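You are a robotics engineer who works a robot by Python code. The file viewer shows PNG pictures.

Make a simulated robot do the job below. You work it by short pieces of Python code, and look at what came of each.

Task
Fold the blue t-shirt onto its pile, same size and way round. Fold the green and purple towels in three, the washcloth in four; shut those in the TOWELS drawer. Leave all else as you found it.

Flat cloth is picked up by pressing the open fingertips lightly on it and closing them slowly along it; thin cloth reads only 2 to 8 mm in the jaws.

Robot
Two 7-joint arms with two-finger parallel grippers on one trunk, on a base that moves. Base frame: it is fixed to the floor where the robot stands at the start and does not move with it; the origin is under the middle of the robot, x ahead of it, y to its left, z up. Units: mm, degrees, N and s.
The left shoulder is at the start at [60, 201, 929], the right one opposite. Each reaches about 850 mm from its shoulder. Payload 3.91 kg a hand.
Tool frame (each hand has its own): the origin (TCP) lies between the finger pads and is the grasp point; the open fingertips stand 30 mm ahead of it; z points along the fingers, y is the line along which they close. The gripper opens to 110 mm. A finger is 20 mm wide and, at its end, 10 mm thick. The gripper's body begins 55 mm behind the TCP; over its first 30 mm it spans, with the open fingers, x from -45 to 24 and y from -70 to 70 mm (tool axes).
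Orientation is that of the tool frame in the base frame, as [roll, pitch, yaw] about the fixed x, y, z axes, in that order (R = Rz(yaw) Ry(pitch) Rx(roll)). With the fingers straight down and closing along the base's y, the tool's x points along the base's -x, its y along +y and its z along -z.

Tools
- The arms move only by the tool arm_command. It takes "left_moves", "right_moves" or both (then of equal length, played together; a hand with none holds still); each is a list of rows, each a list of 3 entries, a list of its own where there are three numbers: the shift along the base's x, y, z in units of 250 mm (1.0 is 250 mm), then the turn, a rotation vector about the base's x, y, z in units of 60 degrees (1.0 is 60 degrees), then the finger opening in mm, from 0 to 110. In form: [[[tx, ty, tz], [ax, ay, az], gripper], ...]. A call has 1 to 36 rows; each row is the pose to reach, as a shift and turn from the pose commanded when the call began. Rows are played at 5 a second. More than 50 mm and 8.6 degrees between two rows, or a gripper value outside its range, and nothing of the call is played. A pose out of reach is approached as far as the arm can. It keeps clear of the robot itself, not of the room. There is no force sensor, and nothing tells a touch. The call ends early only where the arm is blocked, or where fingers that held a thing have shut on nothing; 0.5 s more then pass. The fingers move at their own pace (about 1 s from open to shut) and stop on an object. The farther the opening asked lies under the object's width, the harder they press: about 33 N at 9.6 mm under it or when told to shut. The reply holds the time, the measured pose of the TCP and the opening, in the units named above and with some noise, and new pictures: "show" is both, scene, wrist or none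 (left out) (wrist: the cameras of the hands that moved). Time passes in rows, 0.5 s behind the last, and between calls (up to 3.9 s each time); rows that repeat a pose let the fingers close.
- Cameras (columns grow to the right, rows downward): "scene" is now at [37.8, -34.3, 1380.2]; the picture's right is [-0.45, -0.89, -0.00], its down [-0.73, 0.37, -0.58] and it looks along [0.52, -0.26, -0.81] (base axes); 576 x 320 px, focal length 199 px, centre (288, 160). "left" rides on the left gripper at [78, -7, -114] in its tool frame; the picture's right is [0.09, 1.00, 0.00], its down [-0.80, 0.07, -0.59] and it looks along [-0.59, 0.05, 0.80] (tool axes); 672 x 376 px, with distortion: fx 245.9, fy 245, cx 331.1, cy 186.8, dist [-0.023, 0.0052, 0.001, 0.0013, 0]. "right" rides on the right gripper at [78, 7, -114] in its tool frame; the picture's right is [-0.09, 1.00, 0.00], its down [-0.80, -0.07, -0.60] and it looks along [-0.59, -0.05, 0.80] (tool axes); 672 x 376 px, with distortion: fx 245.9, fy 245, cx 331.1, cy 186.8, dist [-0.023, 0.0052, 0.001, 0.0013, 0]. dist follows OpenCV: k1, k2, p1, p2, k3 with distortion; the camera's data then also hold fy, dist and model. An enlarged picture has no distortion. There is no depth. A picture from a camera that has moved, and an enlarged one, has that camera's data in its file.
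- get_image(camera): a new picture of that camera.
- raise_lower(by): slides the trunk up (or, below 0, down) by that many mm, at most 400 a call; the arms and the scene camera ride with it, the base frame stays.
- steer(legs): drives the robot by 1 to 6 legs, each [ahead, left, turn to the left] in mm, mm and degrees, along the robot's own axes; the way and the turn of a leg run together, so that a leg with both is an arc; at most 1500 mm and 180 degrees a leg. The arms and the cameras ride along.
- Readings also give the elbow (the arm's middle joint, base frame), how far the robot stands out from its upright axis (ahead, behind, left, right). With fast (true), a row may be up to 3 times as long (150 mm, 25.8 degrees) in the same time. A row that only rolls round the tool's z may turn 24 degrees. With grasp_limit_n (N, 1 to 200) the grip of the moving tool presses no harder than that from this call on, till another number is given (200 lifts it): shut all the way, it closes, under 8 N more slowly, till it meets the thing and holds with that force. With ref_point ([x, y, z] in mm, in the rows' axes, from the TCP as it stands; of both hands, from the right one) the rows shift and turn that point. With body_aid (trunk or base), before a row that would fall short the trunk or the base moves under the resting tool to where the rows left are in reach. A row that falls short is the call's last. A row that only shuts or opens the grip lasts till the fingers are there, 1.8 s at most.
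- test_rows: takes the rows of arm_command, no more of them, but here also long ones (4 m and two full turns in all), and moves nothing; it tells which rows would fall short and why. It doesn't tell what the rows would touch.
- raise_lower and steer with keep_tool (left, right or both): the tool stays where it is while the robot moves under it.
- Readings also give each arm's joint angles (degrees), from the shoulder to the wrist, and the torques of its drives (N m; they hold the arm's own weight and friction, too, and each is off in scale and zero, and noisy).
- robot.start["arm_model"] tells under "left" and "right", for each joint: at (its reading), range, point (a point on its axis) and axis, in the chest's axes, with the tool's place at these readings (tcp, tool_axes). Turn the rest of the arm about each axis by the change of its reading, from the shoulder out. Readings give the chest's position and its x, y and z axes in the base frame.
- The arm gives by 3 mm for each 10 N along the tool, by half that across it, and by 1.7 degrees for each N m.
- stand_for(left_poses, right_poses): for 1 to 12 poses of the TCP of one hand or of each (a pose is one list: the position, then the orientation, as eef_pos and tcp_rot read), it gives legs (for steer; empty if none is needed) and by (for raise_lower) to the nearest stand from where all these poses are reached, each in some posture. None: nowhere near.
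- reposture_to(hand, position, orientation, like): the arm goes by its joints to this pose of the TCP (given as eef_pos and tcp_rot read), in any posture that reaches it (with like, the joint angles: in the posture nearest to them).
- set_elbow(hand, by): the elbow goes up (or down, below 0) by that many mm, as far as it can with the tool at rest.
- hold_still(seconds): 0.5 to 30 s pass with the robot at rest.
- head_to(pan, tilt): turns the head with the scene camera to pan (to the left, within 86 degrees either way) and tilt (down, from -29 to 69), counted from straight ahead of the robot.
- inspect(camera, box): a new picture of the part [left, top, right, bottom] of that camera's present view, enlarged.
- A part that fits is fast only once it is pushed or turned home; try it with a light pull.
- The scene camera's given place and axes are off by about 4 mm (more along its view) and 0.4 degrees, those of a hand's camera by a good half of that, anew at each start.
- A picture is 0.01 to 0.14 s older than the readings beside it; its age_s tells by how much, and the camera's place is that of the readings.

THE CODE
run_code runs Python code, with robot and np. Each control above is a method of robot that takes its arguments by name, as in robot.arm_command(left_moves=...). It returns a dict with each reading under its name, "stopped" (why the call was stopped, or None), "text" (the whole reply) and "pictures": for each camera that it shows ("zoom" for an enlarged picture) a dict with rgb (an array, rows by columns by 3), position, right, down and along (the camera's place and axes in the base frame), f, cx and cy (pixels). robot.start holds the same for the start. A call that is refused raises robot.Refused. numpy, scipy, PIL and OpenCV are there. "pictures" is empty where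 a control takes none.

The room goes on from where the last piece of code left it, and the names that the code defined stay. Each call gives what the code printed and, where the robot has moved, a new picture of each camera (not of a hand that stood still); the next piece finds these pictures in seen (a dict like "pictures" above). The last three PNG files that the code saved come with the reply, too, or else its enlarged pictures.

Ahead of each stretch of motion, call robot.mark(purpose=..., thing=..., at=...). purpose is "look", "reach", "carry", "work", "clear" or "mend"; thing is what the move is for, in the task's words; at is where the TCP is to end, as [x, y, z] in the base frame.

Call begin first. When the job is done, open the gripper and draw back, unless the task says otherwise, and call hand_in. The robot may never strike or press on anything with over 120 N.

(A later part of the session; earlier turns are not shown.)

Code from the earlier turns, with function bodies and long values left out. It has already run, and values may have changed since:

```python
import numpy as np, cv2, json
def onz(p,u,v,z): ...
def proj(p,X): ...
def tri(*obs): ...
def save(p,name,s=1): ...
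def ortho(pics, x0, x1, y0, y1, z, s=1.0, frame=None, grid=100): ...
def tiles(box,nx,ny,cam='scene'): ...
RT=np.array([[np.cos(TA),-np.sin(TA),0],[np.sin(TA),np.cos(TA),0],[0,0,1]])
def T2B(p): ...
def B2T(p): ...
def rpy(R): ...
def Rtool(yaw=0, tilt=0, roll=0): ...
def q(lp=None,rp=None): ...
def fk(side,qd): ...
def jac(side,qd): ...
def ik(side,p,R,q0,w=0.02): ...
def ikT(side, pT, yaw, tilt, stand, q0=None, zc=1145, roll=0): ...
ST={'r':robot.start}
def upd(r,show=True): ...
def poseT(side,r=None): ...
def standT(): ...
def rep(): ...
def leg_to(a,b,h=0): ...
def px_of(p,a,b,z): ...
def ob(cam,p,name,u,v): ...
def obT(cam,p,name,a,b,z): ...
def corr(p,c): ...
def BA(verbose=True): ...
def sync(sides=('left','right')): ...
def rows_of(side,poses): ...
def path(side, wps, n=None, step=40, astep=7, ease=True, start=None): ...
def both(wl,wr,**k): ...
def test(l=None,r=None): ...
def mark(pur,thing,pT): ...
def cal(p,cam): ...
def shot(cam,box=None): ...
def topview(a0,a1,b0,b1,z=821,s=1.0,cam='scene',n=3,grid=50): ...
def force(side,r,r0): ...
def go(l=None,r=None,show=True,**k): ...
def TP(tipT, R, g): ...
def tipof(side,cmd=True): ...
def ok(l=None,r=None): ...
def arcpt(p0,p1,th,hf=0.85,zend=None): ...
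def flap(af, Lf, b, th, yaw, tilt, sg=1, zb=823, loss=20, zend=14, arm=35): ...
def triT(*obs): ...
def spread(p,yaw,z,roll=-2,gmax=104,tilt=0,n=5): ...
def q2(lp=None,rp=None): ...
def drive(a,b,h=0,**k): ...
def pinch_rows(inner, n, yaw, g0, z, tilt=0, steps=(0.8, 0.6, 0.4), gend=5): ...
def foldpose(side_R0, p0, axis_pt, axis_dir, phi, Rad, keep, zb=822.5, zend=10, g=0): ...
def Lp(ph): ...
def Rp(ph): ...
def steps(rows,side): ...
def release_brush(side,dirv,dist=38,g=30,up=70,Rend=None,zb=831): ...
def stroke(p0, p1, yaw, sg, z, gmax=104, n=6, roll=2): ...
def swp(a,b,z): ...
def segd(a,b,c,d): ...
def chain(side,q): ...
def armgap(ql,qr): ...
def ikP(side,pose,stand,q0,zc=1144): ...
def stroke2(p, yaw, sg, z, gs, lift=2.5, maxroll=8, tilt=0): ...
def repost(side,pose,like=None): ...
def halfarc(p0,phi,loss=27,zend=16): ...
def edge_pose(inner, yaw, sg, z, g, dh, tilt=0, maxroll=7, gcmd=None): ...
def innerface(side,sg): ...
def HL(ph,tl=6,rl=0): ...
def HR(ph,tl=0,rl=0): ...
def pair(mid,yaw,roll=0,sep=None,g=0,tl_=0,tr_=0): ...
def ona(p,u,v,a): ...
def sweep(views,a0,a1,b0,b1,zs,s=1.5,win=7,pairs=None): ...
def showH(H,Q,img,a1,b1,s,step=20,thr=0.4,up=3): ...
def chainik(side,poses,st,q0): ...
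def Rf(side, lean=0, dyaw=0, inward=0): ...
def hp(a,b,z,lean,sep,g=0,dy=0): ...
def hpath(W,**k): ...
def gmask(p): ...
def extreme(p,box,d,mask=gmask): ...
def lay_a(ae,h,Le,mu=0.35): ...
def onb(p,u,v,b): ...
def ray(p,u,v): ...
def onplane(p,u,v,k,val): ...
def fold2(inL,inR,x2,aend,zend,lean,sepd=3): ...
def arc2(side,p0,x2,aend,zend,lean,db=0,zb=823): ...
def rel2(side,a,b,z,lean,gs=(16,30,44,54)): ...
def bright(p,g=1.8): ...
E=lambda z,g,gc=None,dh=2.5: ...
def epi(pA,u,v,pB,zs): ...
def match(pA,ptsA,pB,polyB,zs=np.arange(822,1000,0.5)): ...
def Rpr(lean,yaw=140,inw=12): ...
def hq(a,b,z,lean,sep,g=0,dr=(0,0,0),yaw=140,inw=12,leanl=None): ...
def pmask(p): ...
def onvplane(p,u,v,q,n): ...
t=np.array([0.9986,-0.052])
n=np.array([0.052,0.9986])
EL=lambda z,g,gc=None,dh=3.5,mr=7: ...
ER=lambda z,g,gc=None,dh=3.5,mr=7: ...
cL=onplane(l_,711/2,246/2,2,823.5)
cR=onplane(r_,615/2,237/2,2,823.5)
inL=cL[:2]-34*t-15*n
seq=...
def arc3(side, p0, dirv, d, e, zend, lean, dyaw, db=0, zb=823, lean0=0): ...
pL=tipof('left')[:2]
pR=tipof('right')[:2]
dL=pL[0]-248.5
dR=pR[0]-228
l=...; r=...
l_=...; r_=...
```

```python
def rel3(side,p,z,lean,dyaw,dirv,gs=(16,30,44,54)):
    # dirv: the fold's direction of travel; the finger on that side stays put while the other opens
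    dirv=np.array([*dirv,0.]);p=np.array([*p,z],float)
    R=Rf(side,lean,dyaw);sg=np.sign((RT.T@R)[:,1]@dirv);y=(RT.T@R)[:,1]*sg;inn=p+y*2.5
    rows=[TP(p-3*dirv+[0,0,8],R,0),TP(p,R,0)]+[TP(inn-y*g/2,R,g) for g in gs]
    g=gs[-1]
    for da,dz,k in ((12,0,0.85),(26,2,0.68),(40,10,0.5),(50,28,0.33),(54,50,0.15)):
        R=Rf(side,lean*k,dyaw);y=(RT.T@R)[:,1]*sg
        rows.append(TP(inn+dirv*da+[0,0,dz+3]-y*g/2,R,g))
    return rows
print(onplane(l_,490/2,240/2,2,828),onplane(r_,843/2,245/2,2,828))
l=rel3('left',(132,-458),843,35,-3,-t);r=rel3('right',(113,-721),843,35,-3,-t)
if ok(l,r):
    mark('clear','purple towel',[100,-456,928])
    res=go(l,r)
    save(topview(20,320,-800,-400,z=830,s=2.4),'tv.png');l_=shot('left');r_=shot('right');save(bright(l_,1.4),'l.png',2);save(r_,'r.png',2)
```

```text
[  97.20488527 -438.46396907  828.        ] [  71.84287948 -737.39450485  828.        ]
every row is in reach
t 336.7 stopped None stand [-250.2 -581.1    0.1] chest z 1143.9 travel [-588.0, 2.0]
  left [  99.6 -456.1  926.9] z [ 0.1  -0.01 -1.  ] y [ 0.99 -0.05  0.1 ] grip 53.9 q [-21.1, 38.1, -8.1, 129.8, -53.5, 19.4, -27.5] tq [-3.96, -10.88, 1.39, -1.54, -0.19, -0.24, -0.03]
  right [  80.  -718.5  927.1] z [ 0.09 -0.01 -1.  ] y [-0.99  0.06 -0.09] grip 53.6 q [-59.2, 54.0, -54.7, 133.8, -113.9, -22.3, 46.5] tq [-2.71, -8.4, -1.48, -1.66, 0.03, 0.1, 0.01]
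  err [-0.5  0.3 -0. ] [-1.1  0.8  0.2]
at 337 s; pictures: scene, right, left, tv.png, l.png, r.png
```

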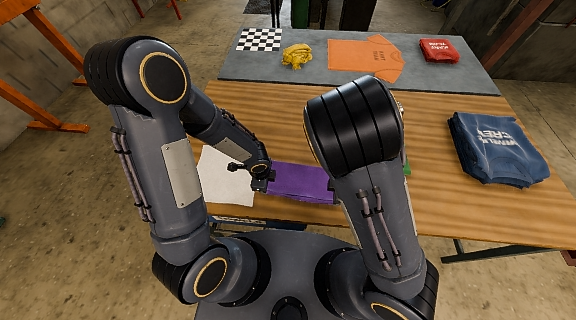

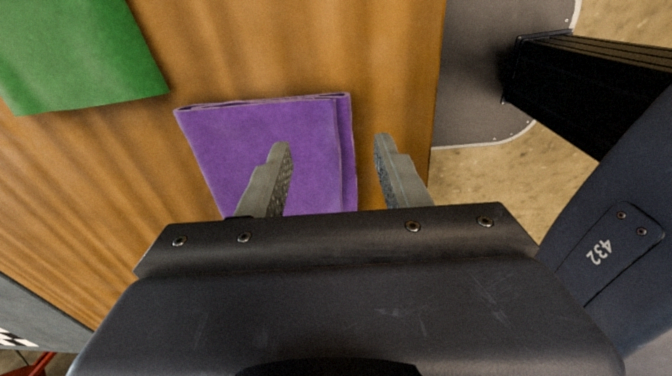

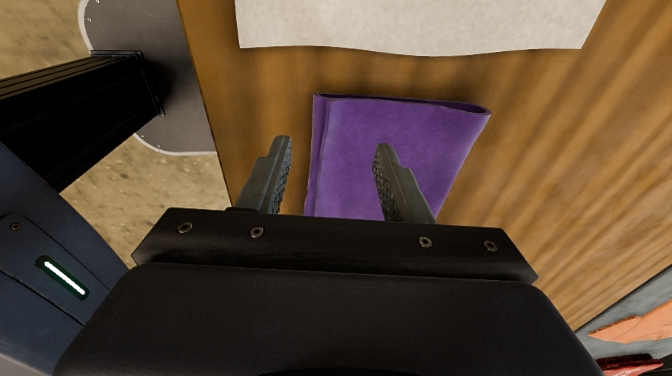

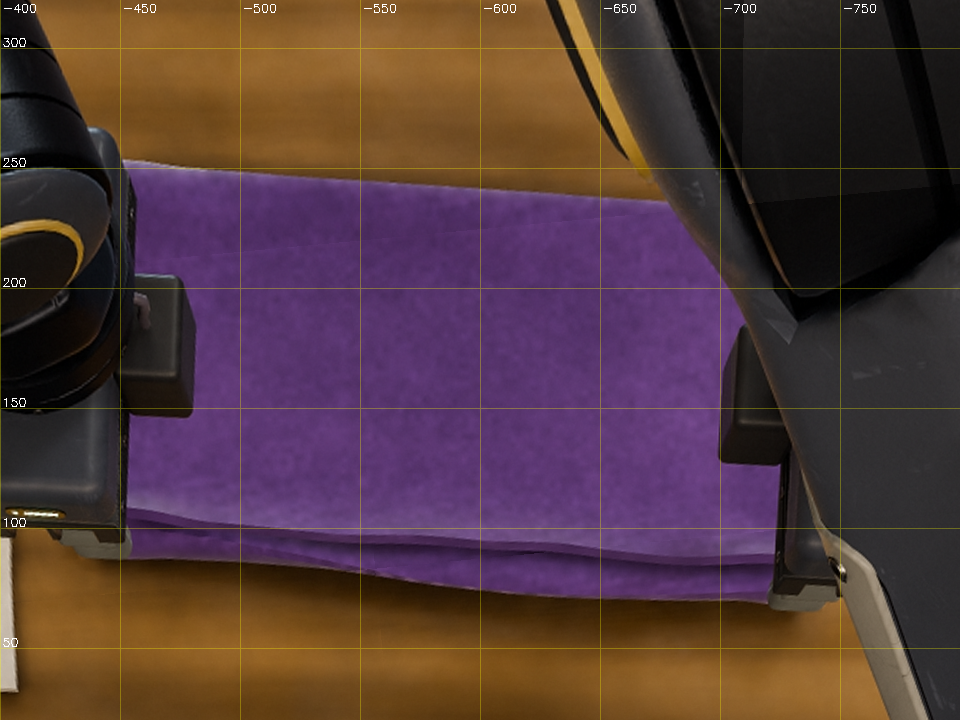

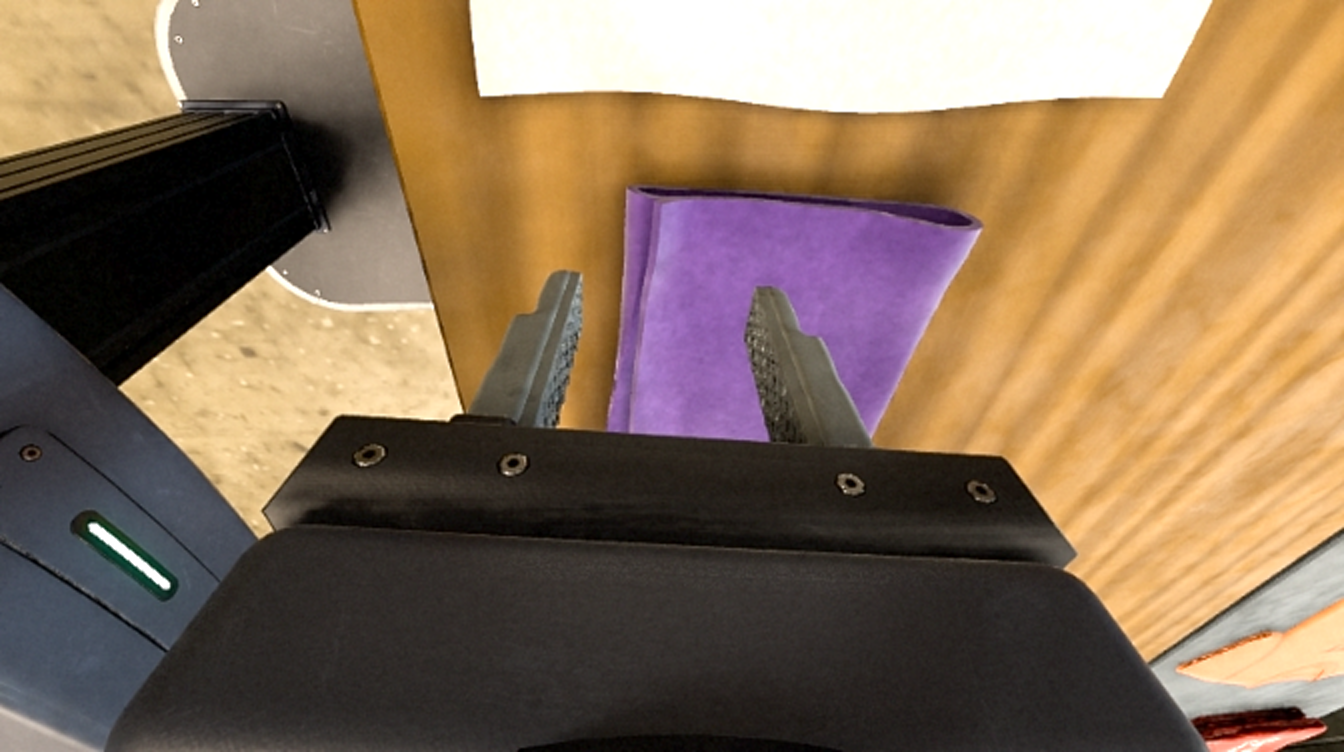

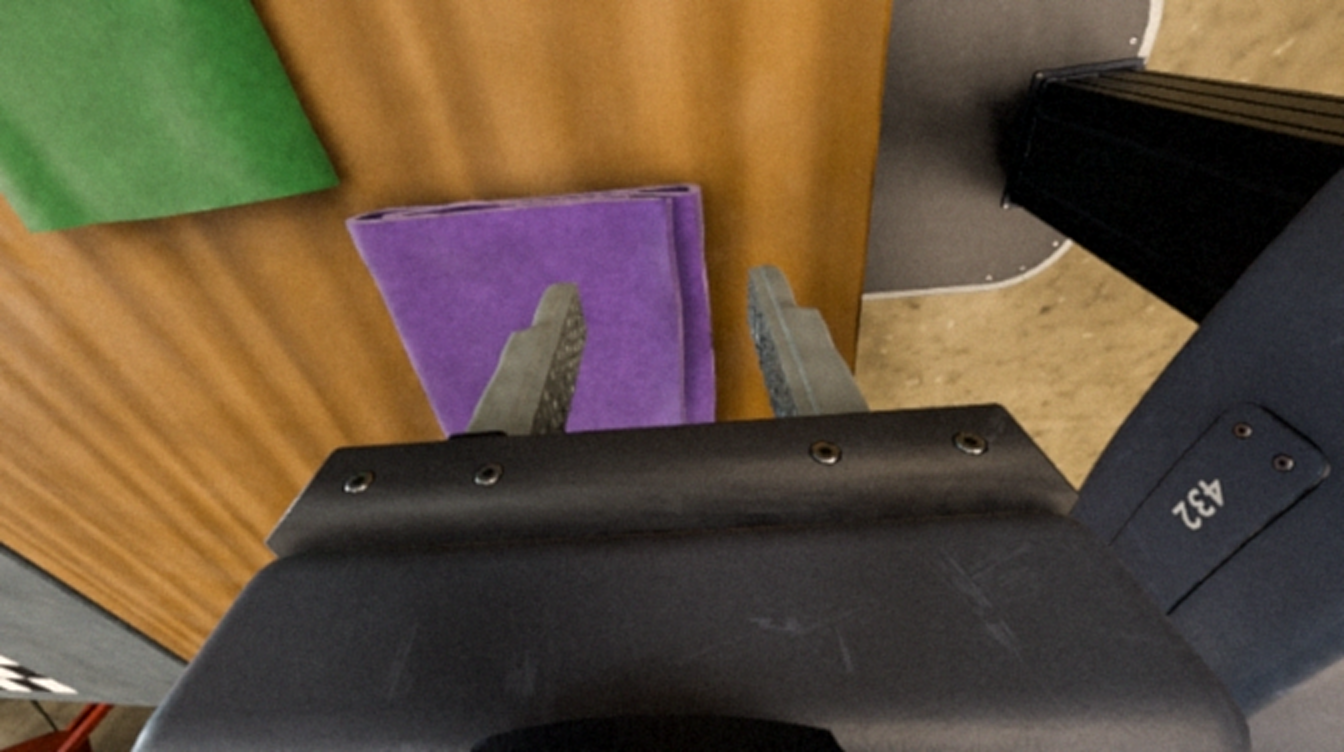

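```python
mark('reach','washcloth',[45,-138,880])
drive(-245,-275,0)
save(topview(-20,380,-470,-60,z=823.5,s=2.4),'tv.png');l_=shot('left');r_=shot('right');save(l_,'l.png',2);save(r_,'r.png',2)
```

```text
t 339.1 stopped None stand [-244.4 -283.6   -0.4] chest z 1143.9 travel [-588.0, 2.0]
  left [ 107.  -162.5  926.7] z [ 0.09 -0.01 -1.  ] y [ 0.99 -0.06  0.09] grip 53.9 q [-20.6, 38.2, -7.5, 129.4, -52.9, 20.1, -28.0] tq [-3.14, -11.47, 1.43, -0.98, -0.13, -0.23, -0.01]
  right [  85.4 -424.9  927.6] z [ 0.09 -0.01 -1.  ] y [-0.99  0.06 -0.09] grip 53.6 q [-59.4, 54.0, -54.8, 133.8, -114.1, -22.4, 46.6] tq [-2.88, -8.08, -1.66, -1.71, 0.04, 0.08, -0.02]
at 339 s; pictures: scene, right, left, tv.png, l.png, r.png
```

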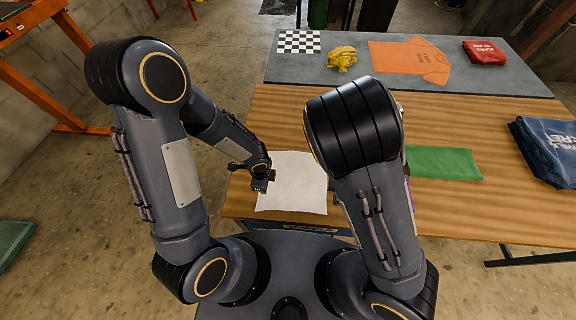

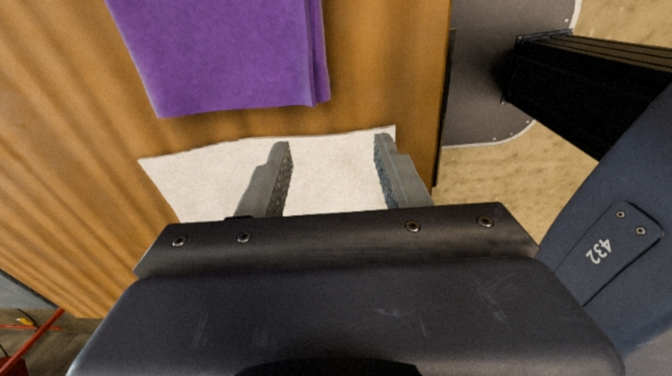

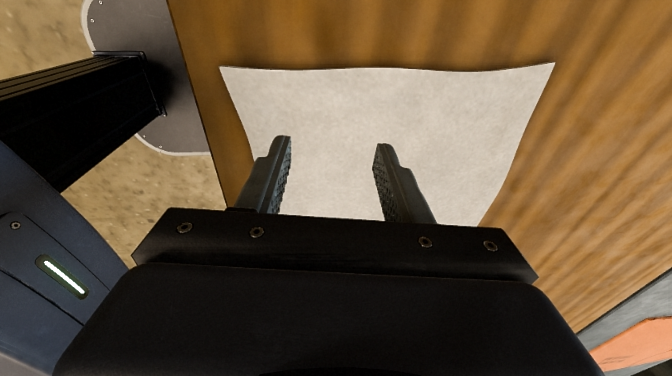

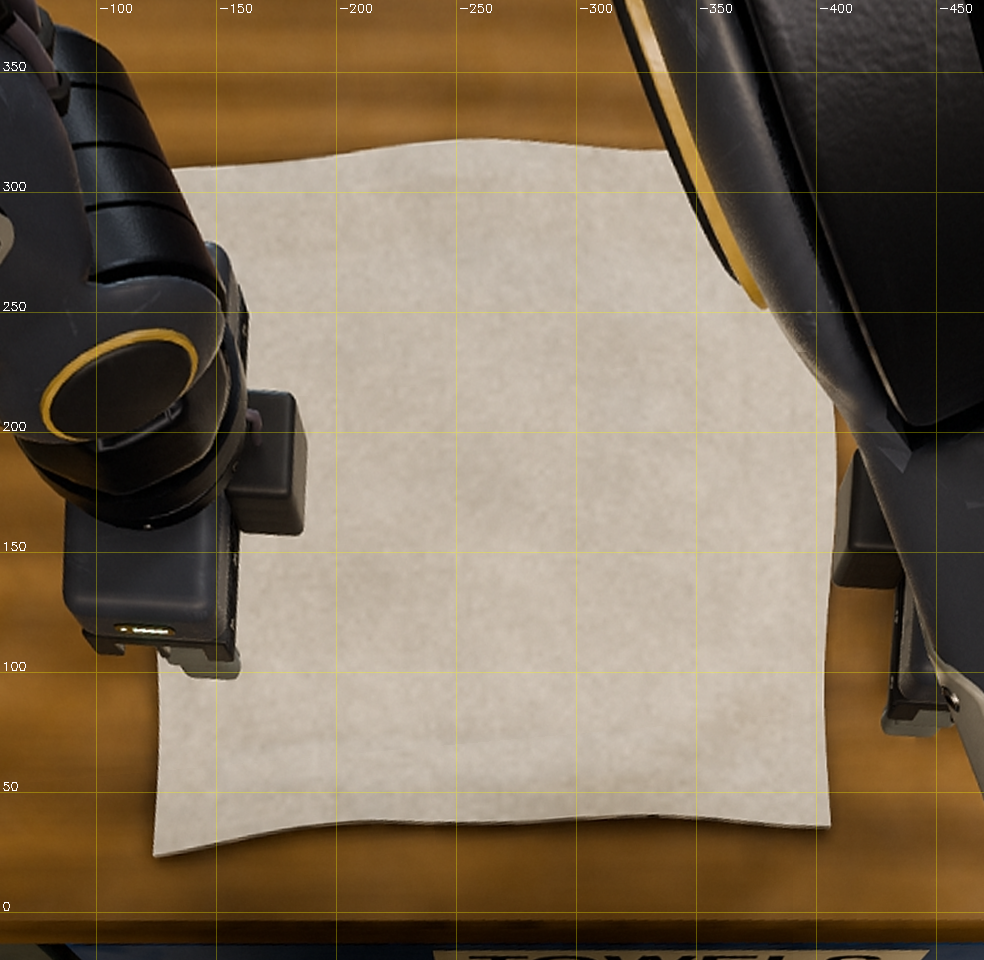

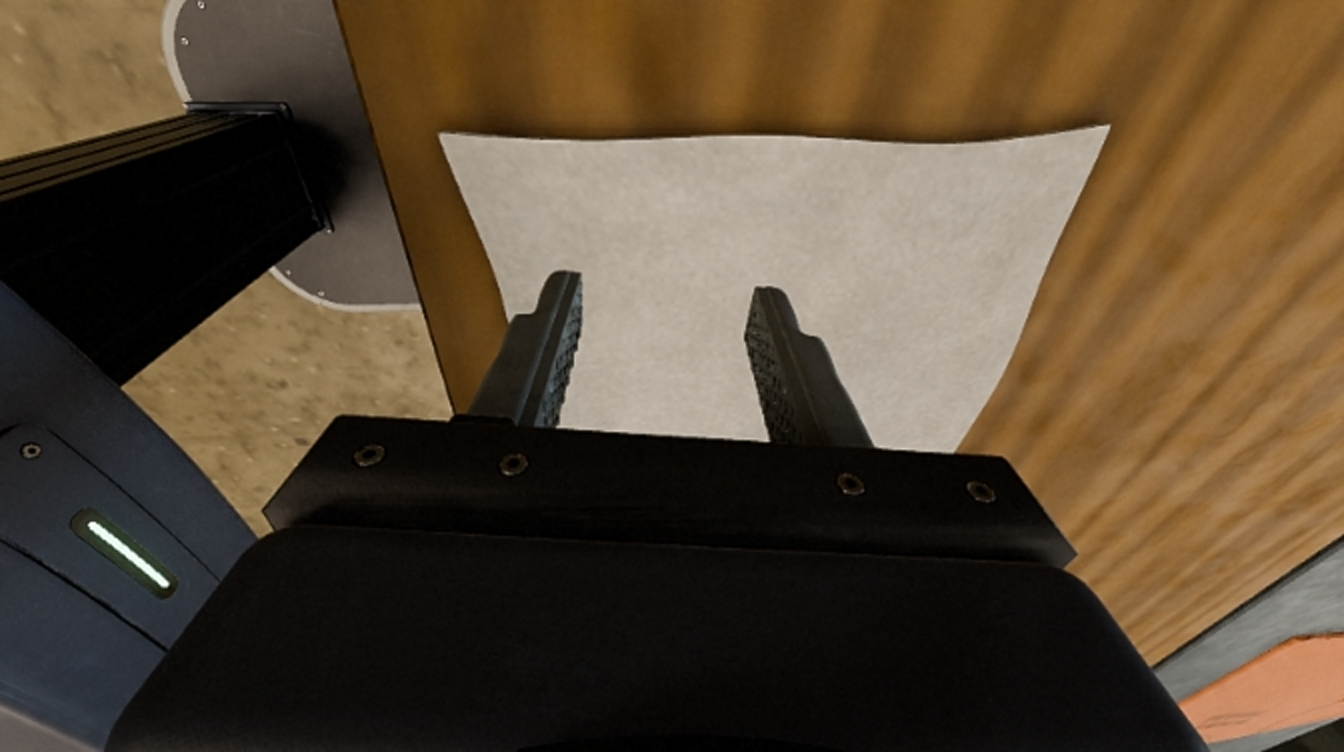

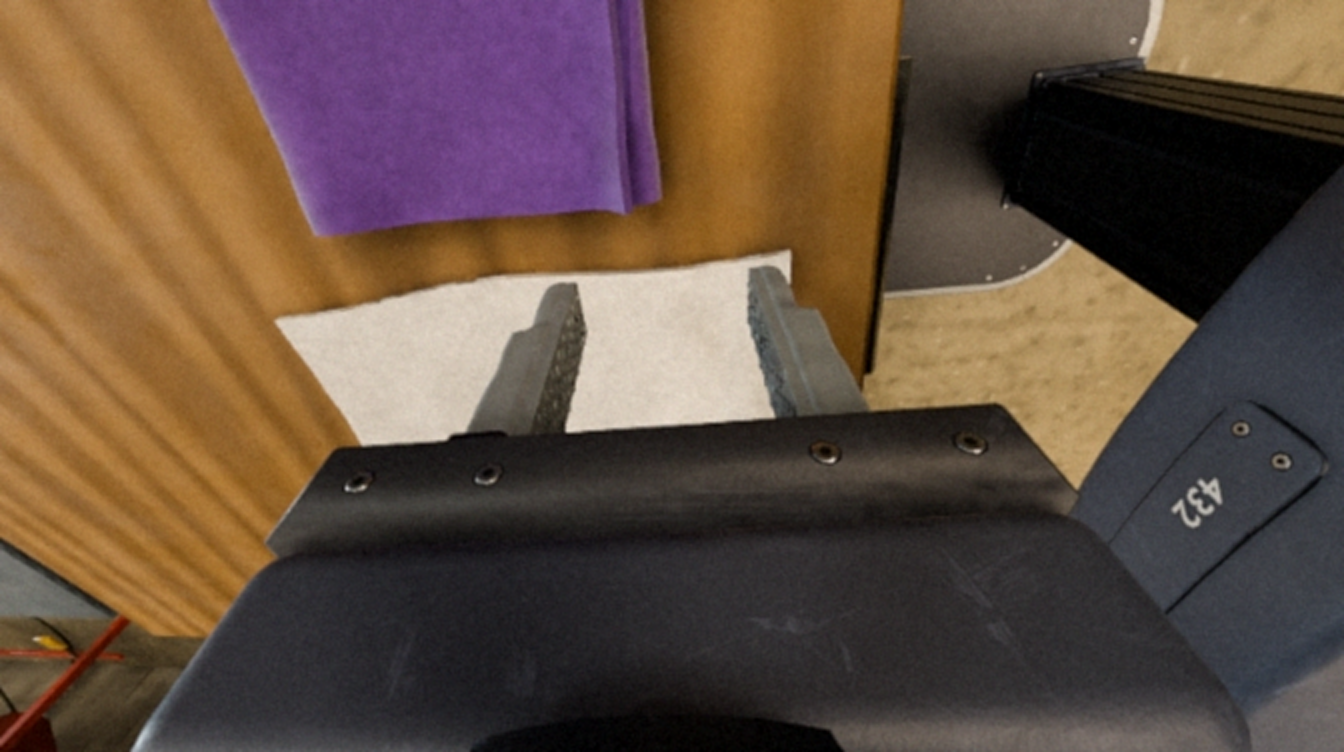

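```python
NL=onplane(l_,440/2,133/2,2,823.3);FL=onplane(l_,1110/2,125/2,2,823.3);NR=onplane(r_,790/2,251/2,2,823.3);FRt=onplane(r_,277/2,319/2,2,823.3)
print(NL,FL,NR,FRt)
t=np.array([np.cos(np.radians(1.3)),np.sin(np.radians(1.3))]);n=np.array([-t[1],t[0]])
inL=NL[:2]+36*t-15*n;inR=NR[:2]+35*t+15*n
EL=lambda z,g,gc=None,dh=3.3,mr=7: edge_pose(inL,-89,1,z,g,dh,maxroll=mr,gcmd=gc)
ER=lambda z,g,gc=None,dh=3.3,mr=7: edge_pose(inR,91,-1,z,g,dh,maxroll=mr,gcmd=gc)
l,r=both([EL(850,38)],[ER(850,38)],step=35)
aL=arc3('left',inL-2.5*t,t,(NL[0]+FL[0])/2-inL[0],FL[0]-40-(NL[0]+FL[0])/2,833,-35,1,-1,lean0=4)
aR=arc3('right',inR-2.5*t,t,(NR[0]+FRt[0])/2-inR[0],FRt[0]-40-(NR[0]+FRt[0])/2,833,-35,1,1,lean0=4)
l2,r2=both([EL(850,38),EL(822,38)]+aL,[ER(850,38),ER(822,38)]+aR,step=24,astep=6)
ok(l2,r2)
st=standT()
for q0 in (ST['r']['right_joint angles'],[0,45,10,130,-50,25,-35]):
    print(ikP('right',ER(850,38),st,q0))
```

```text
[  27.82114754 -123.87928747  823.3       ] [ 314.5169008  -116.87564903  823.3       ] [  38.02850984 -408.34965414  823.3       ] [ 322.26159208 -401.04412308  823.3       ]
every row is in reach
(array([-62.64715223,  68.36866045, -49.1003111 , 135.61335061, -80.1508946 , -26.13755396,  20.77494529]), np.float64(0.029360483301488462))
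(array([ -1.46773601,  50.92131053,  16.04354036, 135.62302352, -99.81009575,  33.36294786,  20.79823379]), np.float64(0.040643205829442836))
at 339 s; pictures: scene
```

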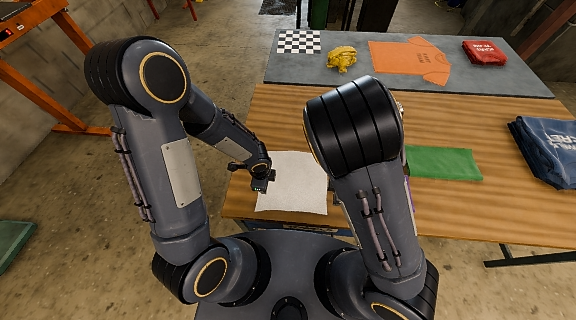

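```python
mark('reach','washcloth',[inL[0]-19,inL[1],880])
res=go(l,r)
l_=shot('left');r_=shot('right');save(l_,'l.png',2);save(r_,'r.png',2)
```

```text
t 341.3 stopped None stand [-244.4 -283.6   -0.4] chest z 1143.7 travel [-588.0, 2.0]
  left [  42.7 -138.7  878.5] z [ 0.09 -0.   -1.  ] y [1.   0.02 0.09] grip 37.9 q [-43.7, 55.7, -37.5, 140.9, -49.8, -12.7, -21.0] tq [-3.11, -10.66, -0.4, 0.48, -0.1, -0.09, -0.14]
  right [  51.1 -393.4  877.8] z [ 0.09  0.   -1.  ] y [-1.   -0.01 -0.09] grip 37.7 q [-52.9, 59.3, -37.3, 136.5, -72.3, -12.2, 9.3] tq [-3.25, -8.97, -1.1, -0.38, 0.12, -0.06, -0.04]
  err [ 0.1 -0.2  0.3] [-0.1 -0.5 -0.4]
at 341 s; pictures: scene, right, left, l.png, r.png
```

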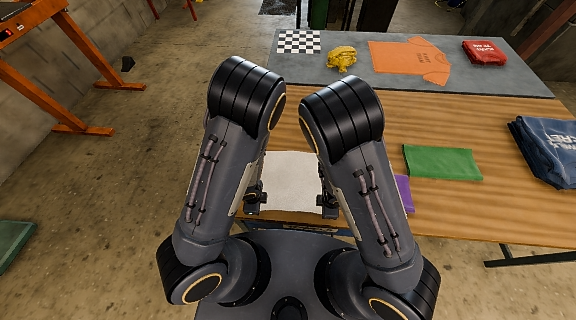

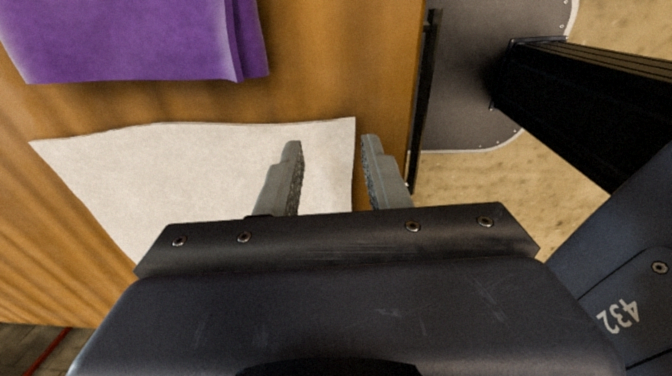

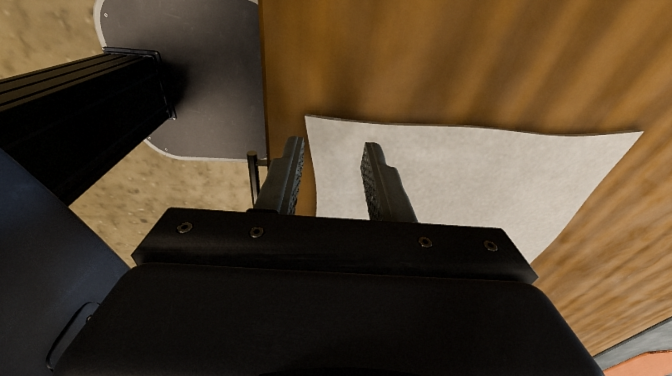

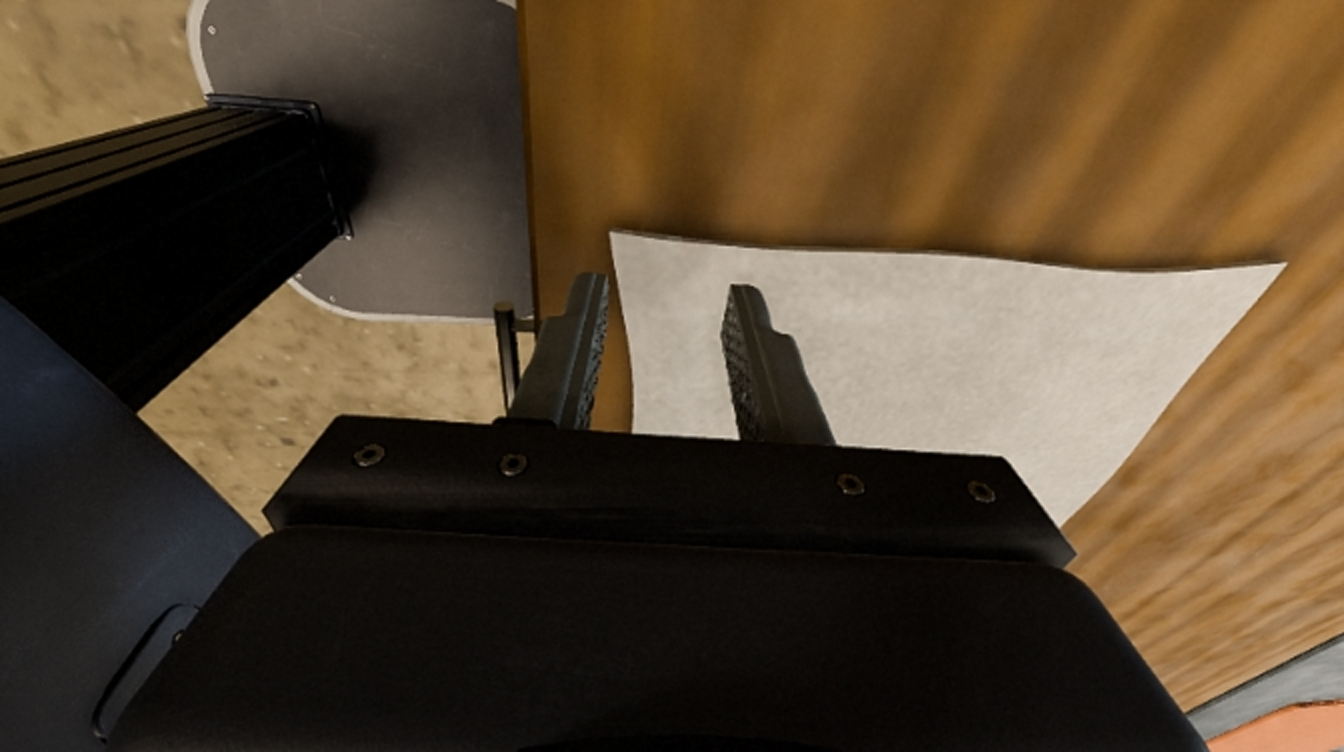

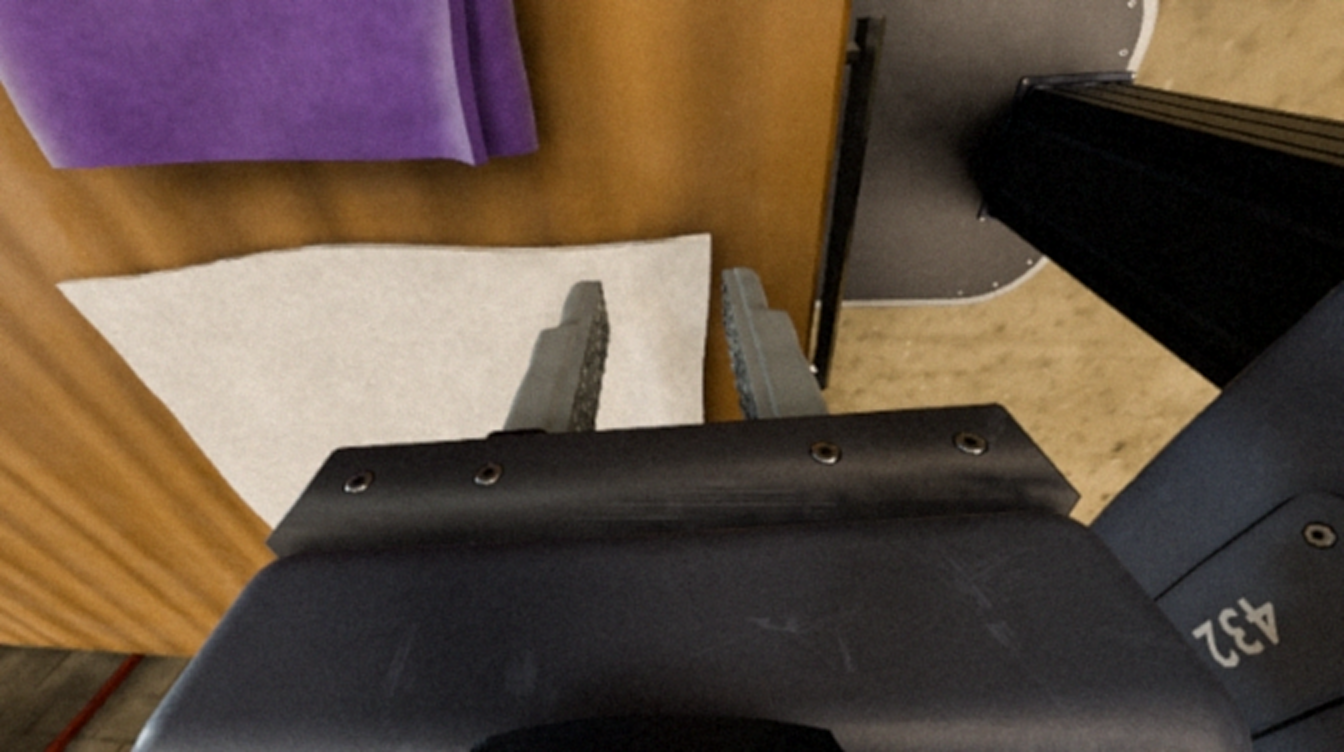

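```python
NL=onplane(l_,610/2,233/2,2,823);NR=onplane(r_,710/2,235/2,2,823);print(NL,NR,onplane(l_,1287/2,263/2,2,823),onplane(r_,57/2,285/2,2,823))
inL=NL[:2]+35*t-17*n;inR=NR[:2]+34*t+18*n
seq=[(835,38,None,3,7),(825,38,None,3,7),(821.2,38,None,2.8,7),(821.2,38,None,2.8,7),(821,32,None,2,5),(820.8,26,None,2,5),(820.7,20,None,2,5),(820.6,14,None,2,5),(820.6,5,0,2,5),(820.6,5,0,2,5)]
l=[EL(*s) for s in seq];r=[ER(*s) for s in seq]
if ok(l,r):
    mark('reach','washcloth',[inL[0]-5,inL[1],851])
    res=go(l,r)
    save(shot('left',[240,70,420,200]),'l.png');save(shot('right',[240,70,420,200]),'r.png')
```

```text
[  28.09363269 -125.11652194  823.        ] [  38.1588561  -408.45686644  823.        ] [ 317.75554405 -117.51713753  823.        ] [ 325.74070258 -400.04519755  823.        ]
every row is in reach
t 344.8 stopped None stand [-244.3 -283.6   -0.4] chest z 1143.5 travel [-588.0, 2.0]
  left [  59.2 -142.5  852.7] z [ 0.09 -0.   -1.  ] y [1.   0.01 0.09] grip 4.9 q [-34.5, 58.2, -29.4, 136.3, -22.9, -10.7, -49.5] tq [-2.44, -8.12, -0.39, 2.18, -0.18, 0.5, -0.03]
  right [  64.7 -389.8  852.5] z [ 0.08  0.01 -1.  ] y [-1.   -0.02 -0.08] grip 4.5 q [-51.5, 66.0, -37.8, 132.4, -68.0, -16.1, 6.0] tq [-1.66, -8.07, -1.57, -1.25, 0.17, 0.51, 0.02]
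  err [ 0.8 -1.1  2.4] [-1.9 -0.1  2.2]
at 345 s; pictures: scene, right, left, l.png, r.png
```

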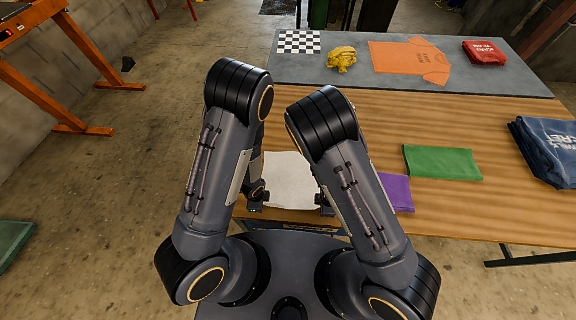

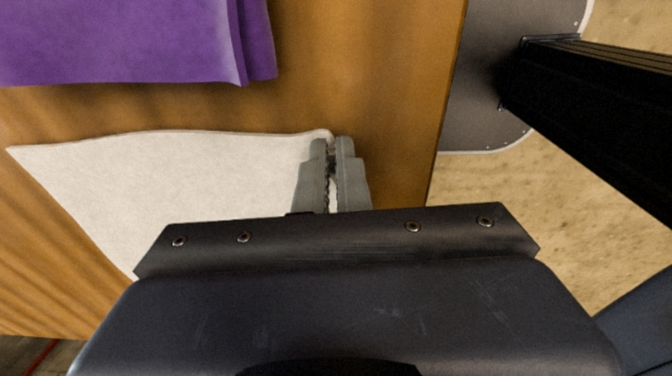

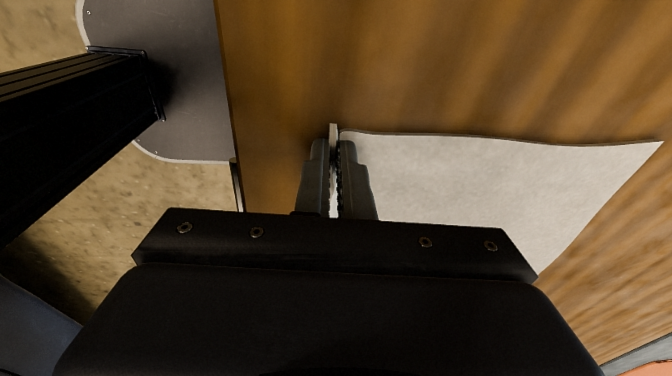

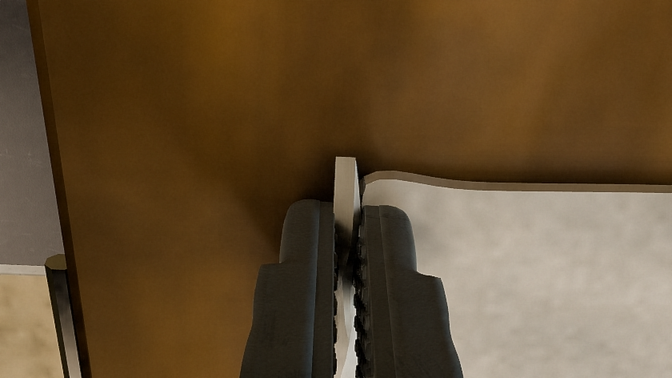

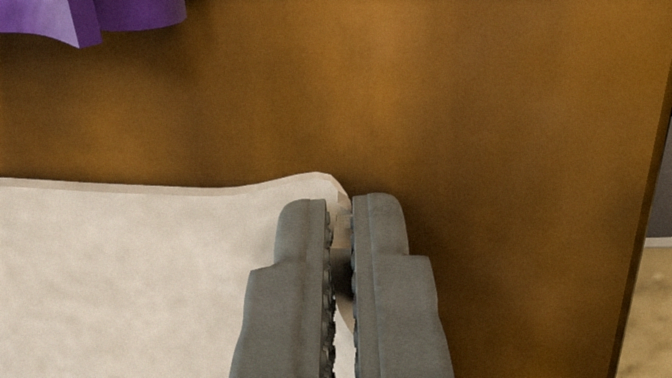

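```python
pL=tipof('left')[:2];pR=tipof('right')[:2]
aL=arc3('left',pL,t,173-pL[0],280-173,833,-35,1,0.5,lean0=4)
aR=arc3('right',pR,t,182-pR[0],287-182,833,-35,1,1.5,lean0=4)
l,r=both(aL,aR,step=24,astep=6)
if ok(l,r):
    mark('work','washcloth',[289,-136,880])
    res=go(l,r)
    save(topview(100,380,-470,-60,z=825,s=2.4),'tv.png');l_=shot('left');r_=shot('right');save(l_,'l.png',2);save(r_,'r.png',2)
```

```text
every row is in reach
t 348.3 stopped None stand [-244.4 -283.6   -0.4] chest z 1143.7 travel [-588.0, 2.0]
  left [ 288.5 -135.9  879.1] z [-0.57 -0.01 -0.82] y [ 0.82  0.01 -0.57] grip 2.9 q [-3.4, 77.0, -5.8, 48.6, -10.0, 90.4, -79.0] tq [-6.88, -19.86, 1.48, -4.12, 0.0, 0.64, -0.05]
  right [ 295.7 -383.5  879.2] z [-0.57 -0.01 -0.82] y [-0.82 -0.01  0.57] grip 3.6 q [-23.4, 91.4, -56.8, 40.8, -140.2, -99.4, 85.1] tq [-6.4, -18.42, -2.19, -3.93, -0.03, -0.61, 0.01]
  err [-0.6 -0.1 -0.5] [-0.4 -0.3 -0.4]
at 348 s; pictures: scene, right, left, tv.png, l.png, r.png
```

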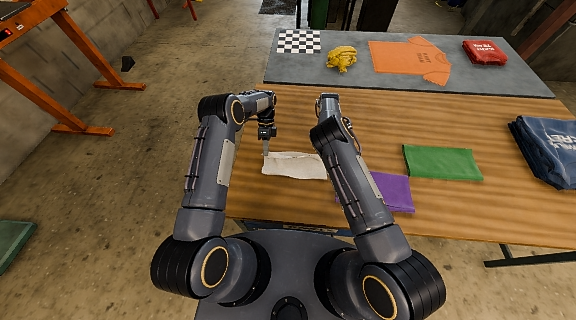

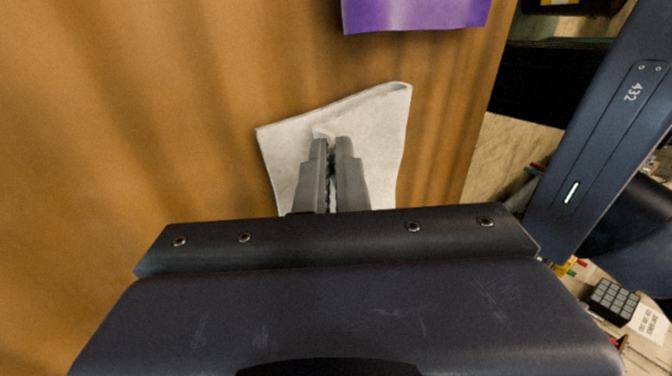

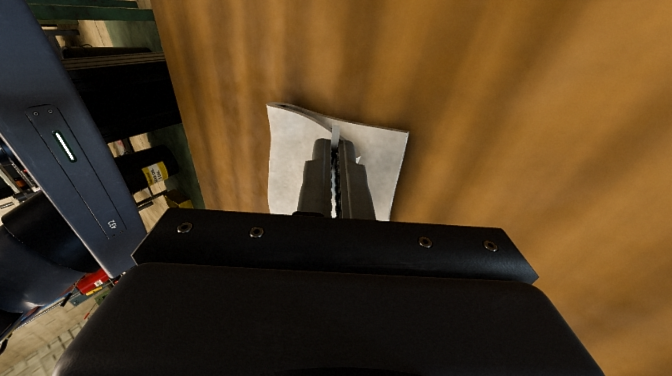

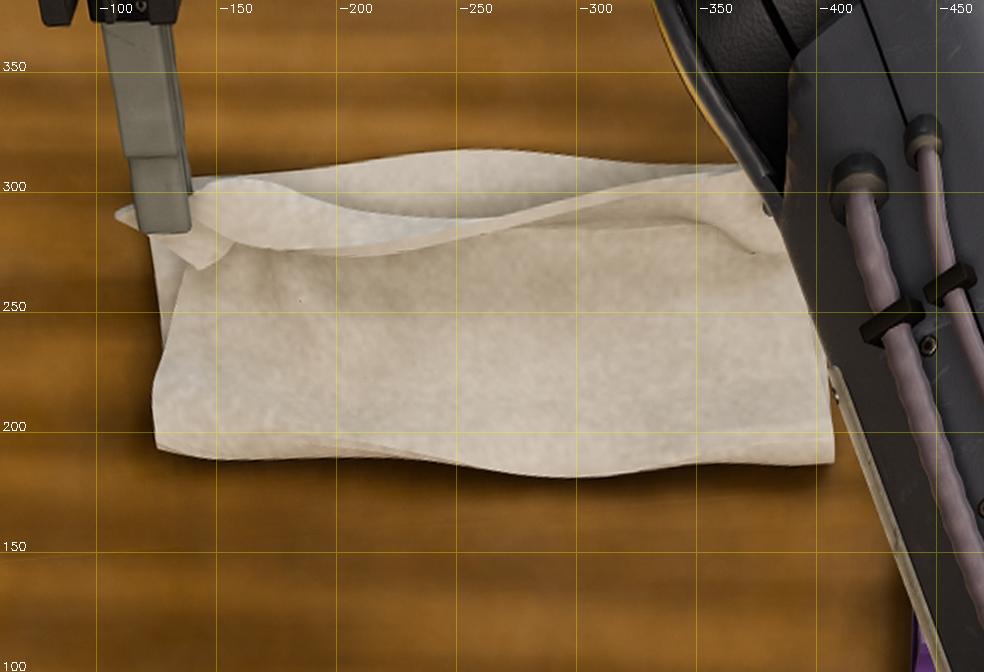

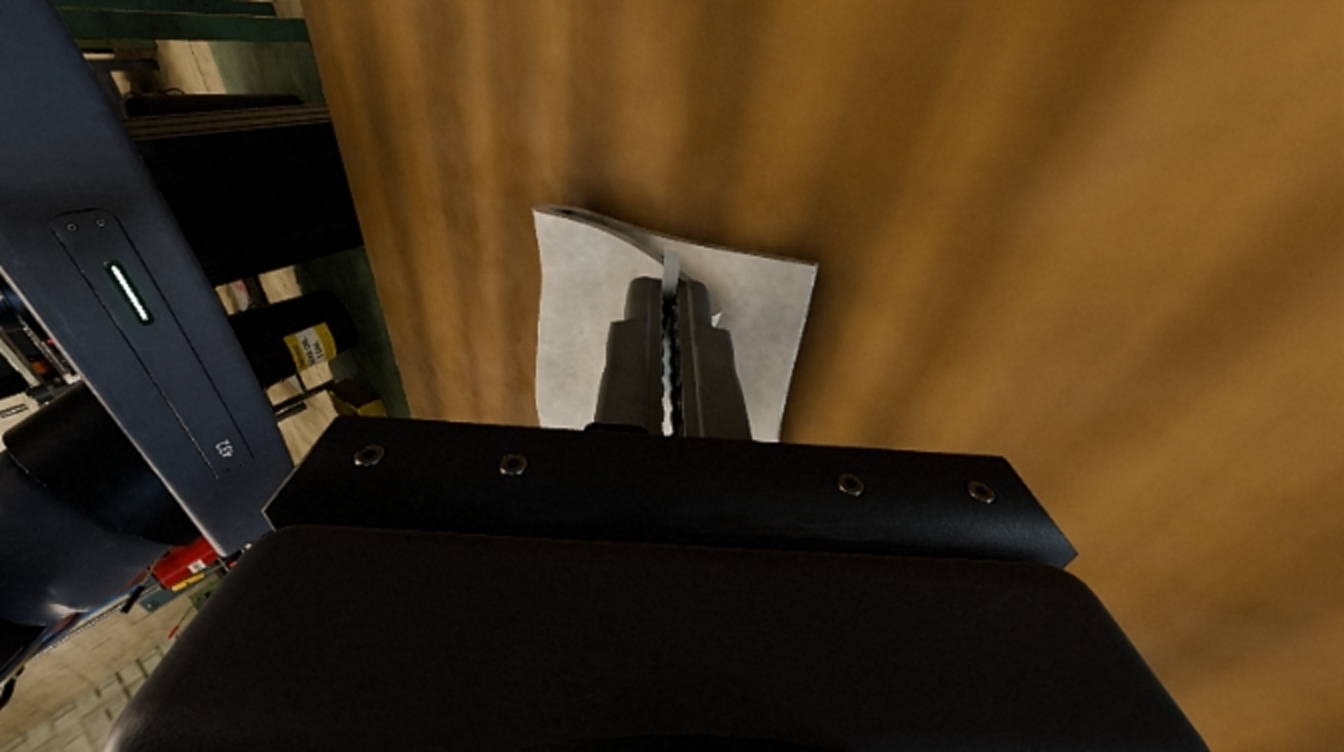

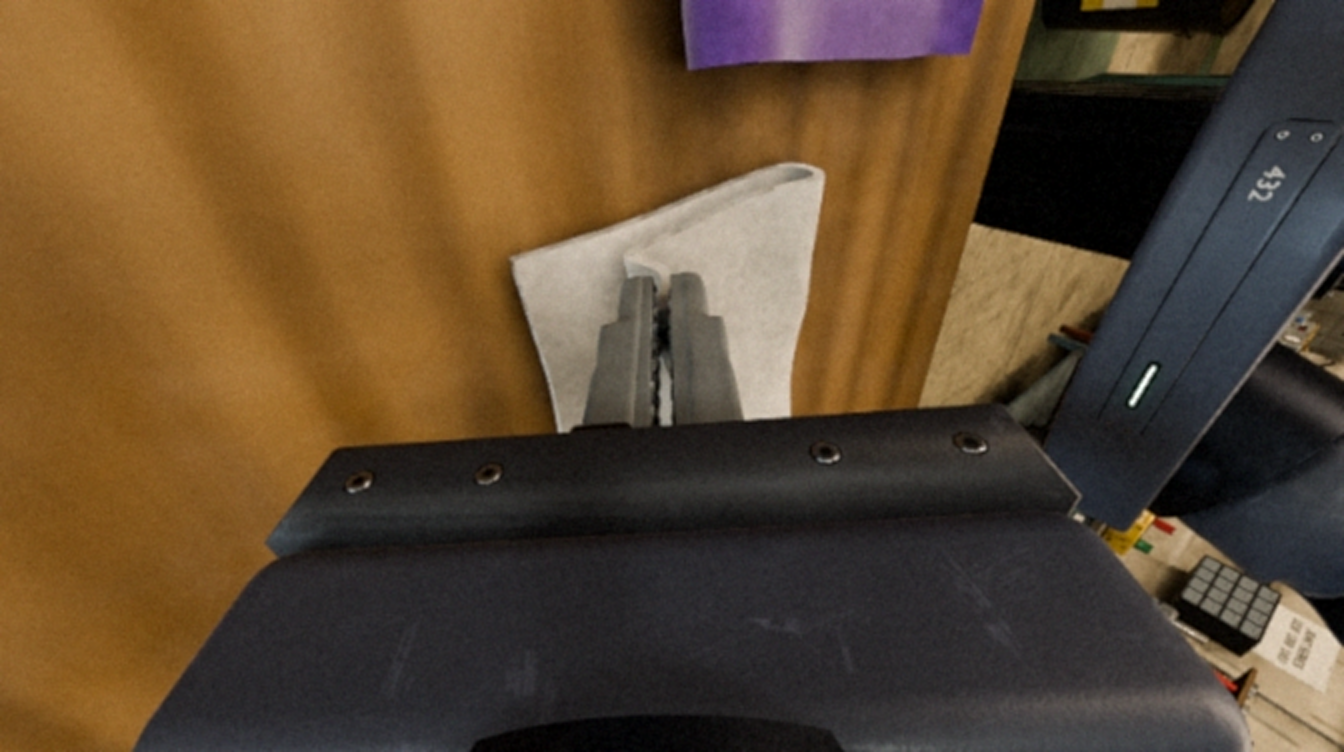

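```python
print('far',onplane(l_,817/2,265/2,2,823),onplane(r_,512/2,258/2,2,823))
print('apex',onplane(l_,533/2,210/2,2,826),onplane(r_,823/2,175/2,2,827))
z1=shot('scene',[255,140,300,180]);save(z1,'z1.png',2)
z2=shot('left',[255,85,420,190]);save(bright(z2,1.3),'z2.png',1.5)
z3=shot('right',[245,70,425,190]);save(z3,'z3.png',1.5)
```

```text
far [ 309.35484336 -118.98982194  823.        ] [ 315.79082962 -403.16642994  823.        ]
apex [ 180.32416168 -135.04145438  826.        ] [ 170.04003797 -400.30629446  827.        ]
at 348 s; pictures: z1.png, z2.png, z3.png
```

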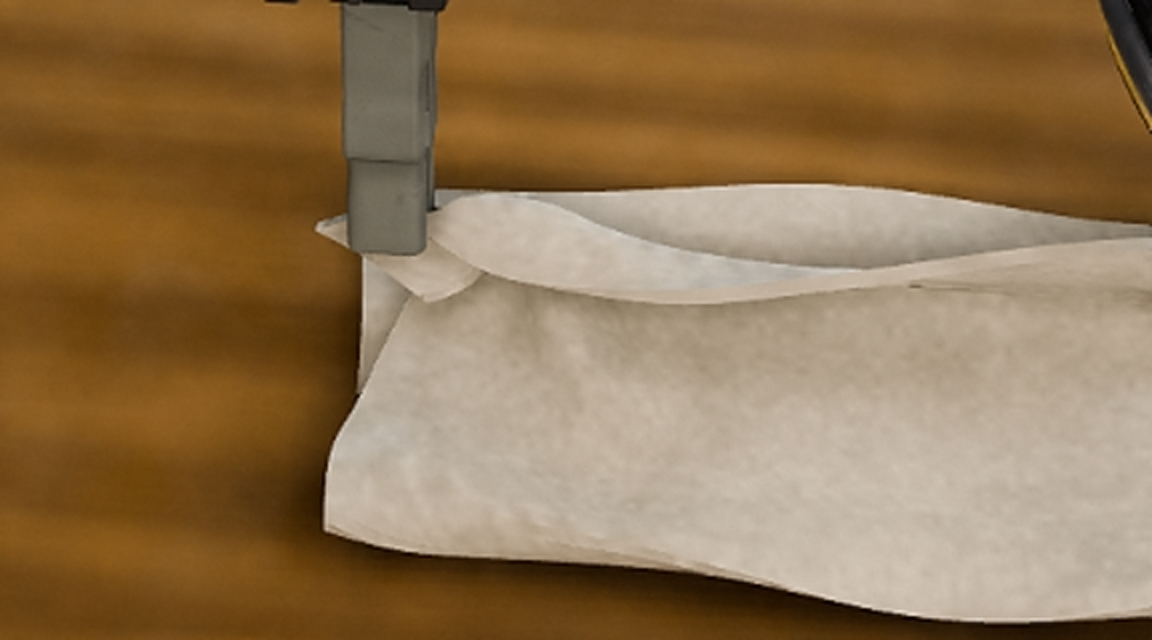

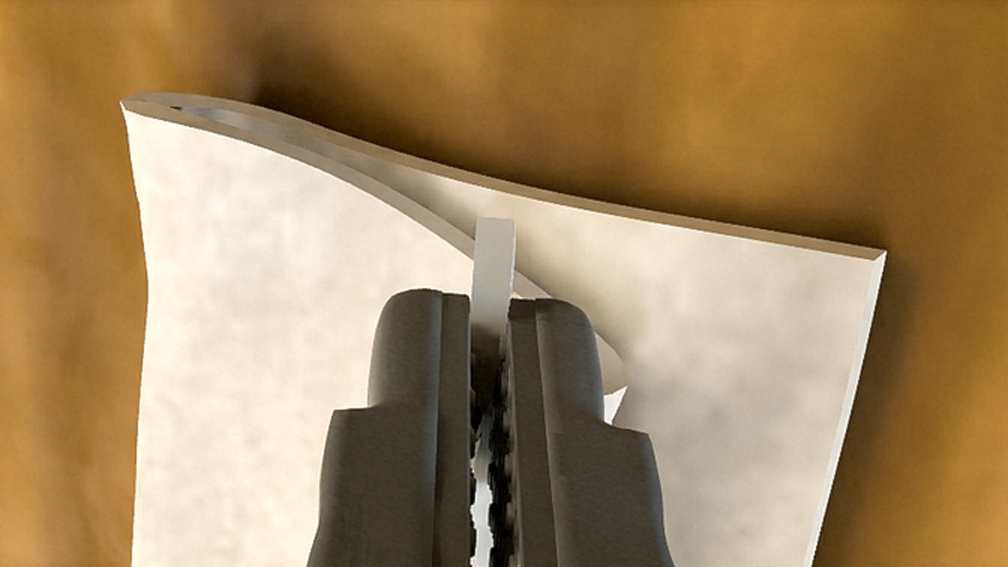

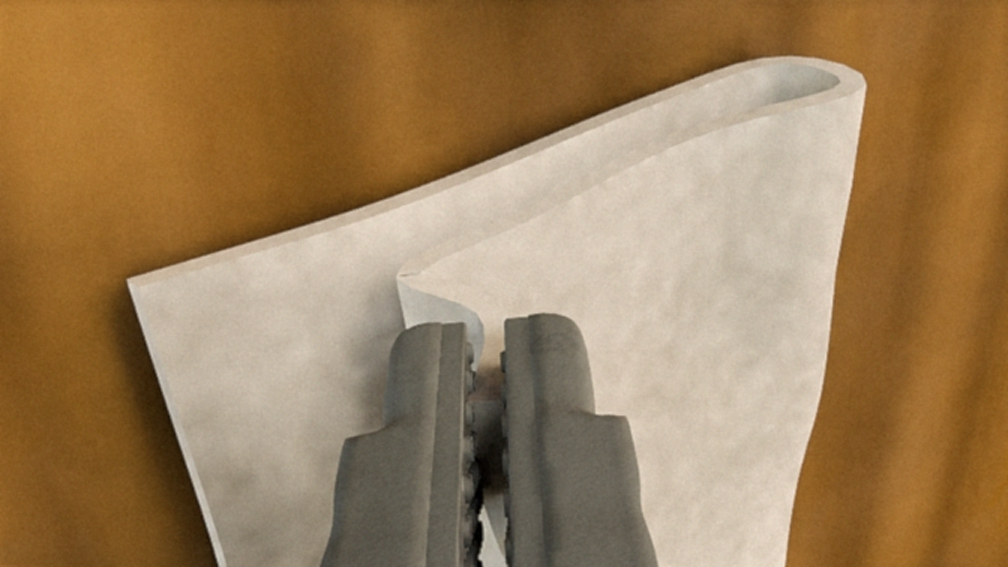

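```python
f=2/1.5
print('apexL',triT((z1,326,527),(z2,123*f,105*f)))
print('corner',triT((z1,316,230),(z2,495*f,218*f)))
print('tuck',triT((z1,427,302),(z2,612*f,420*f)))
z4=shot('scene',[300,145,345,190]);save(z4,'z1.png',2)
print(tipof('left',False),tipof('right',False))
```

```text
apexL (array([ 189.5, -128.9,  834.9]), [1.0, 1.0])
corner (array([ 271.6, -115.5,  853.9]), [1.4, 1.4])
tuck (array([ 274.2, -148.5,  823.7]), [7.7, 7.7])
[ 271.42678505 -136.13787485  854.46552373] [ 278.58719695 -383.82016489  854.56556125]
at 348 s; pictures: z1.png
```

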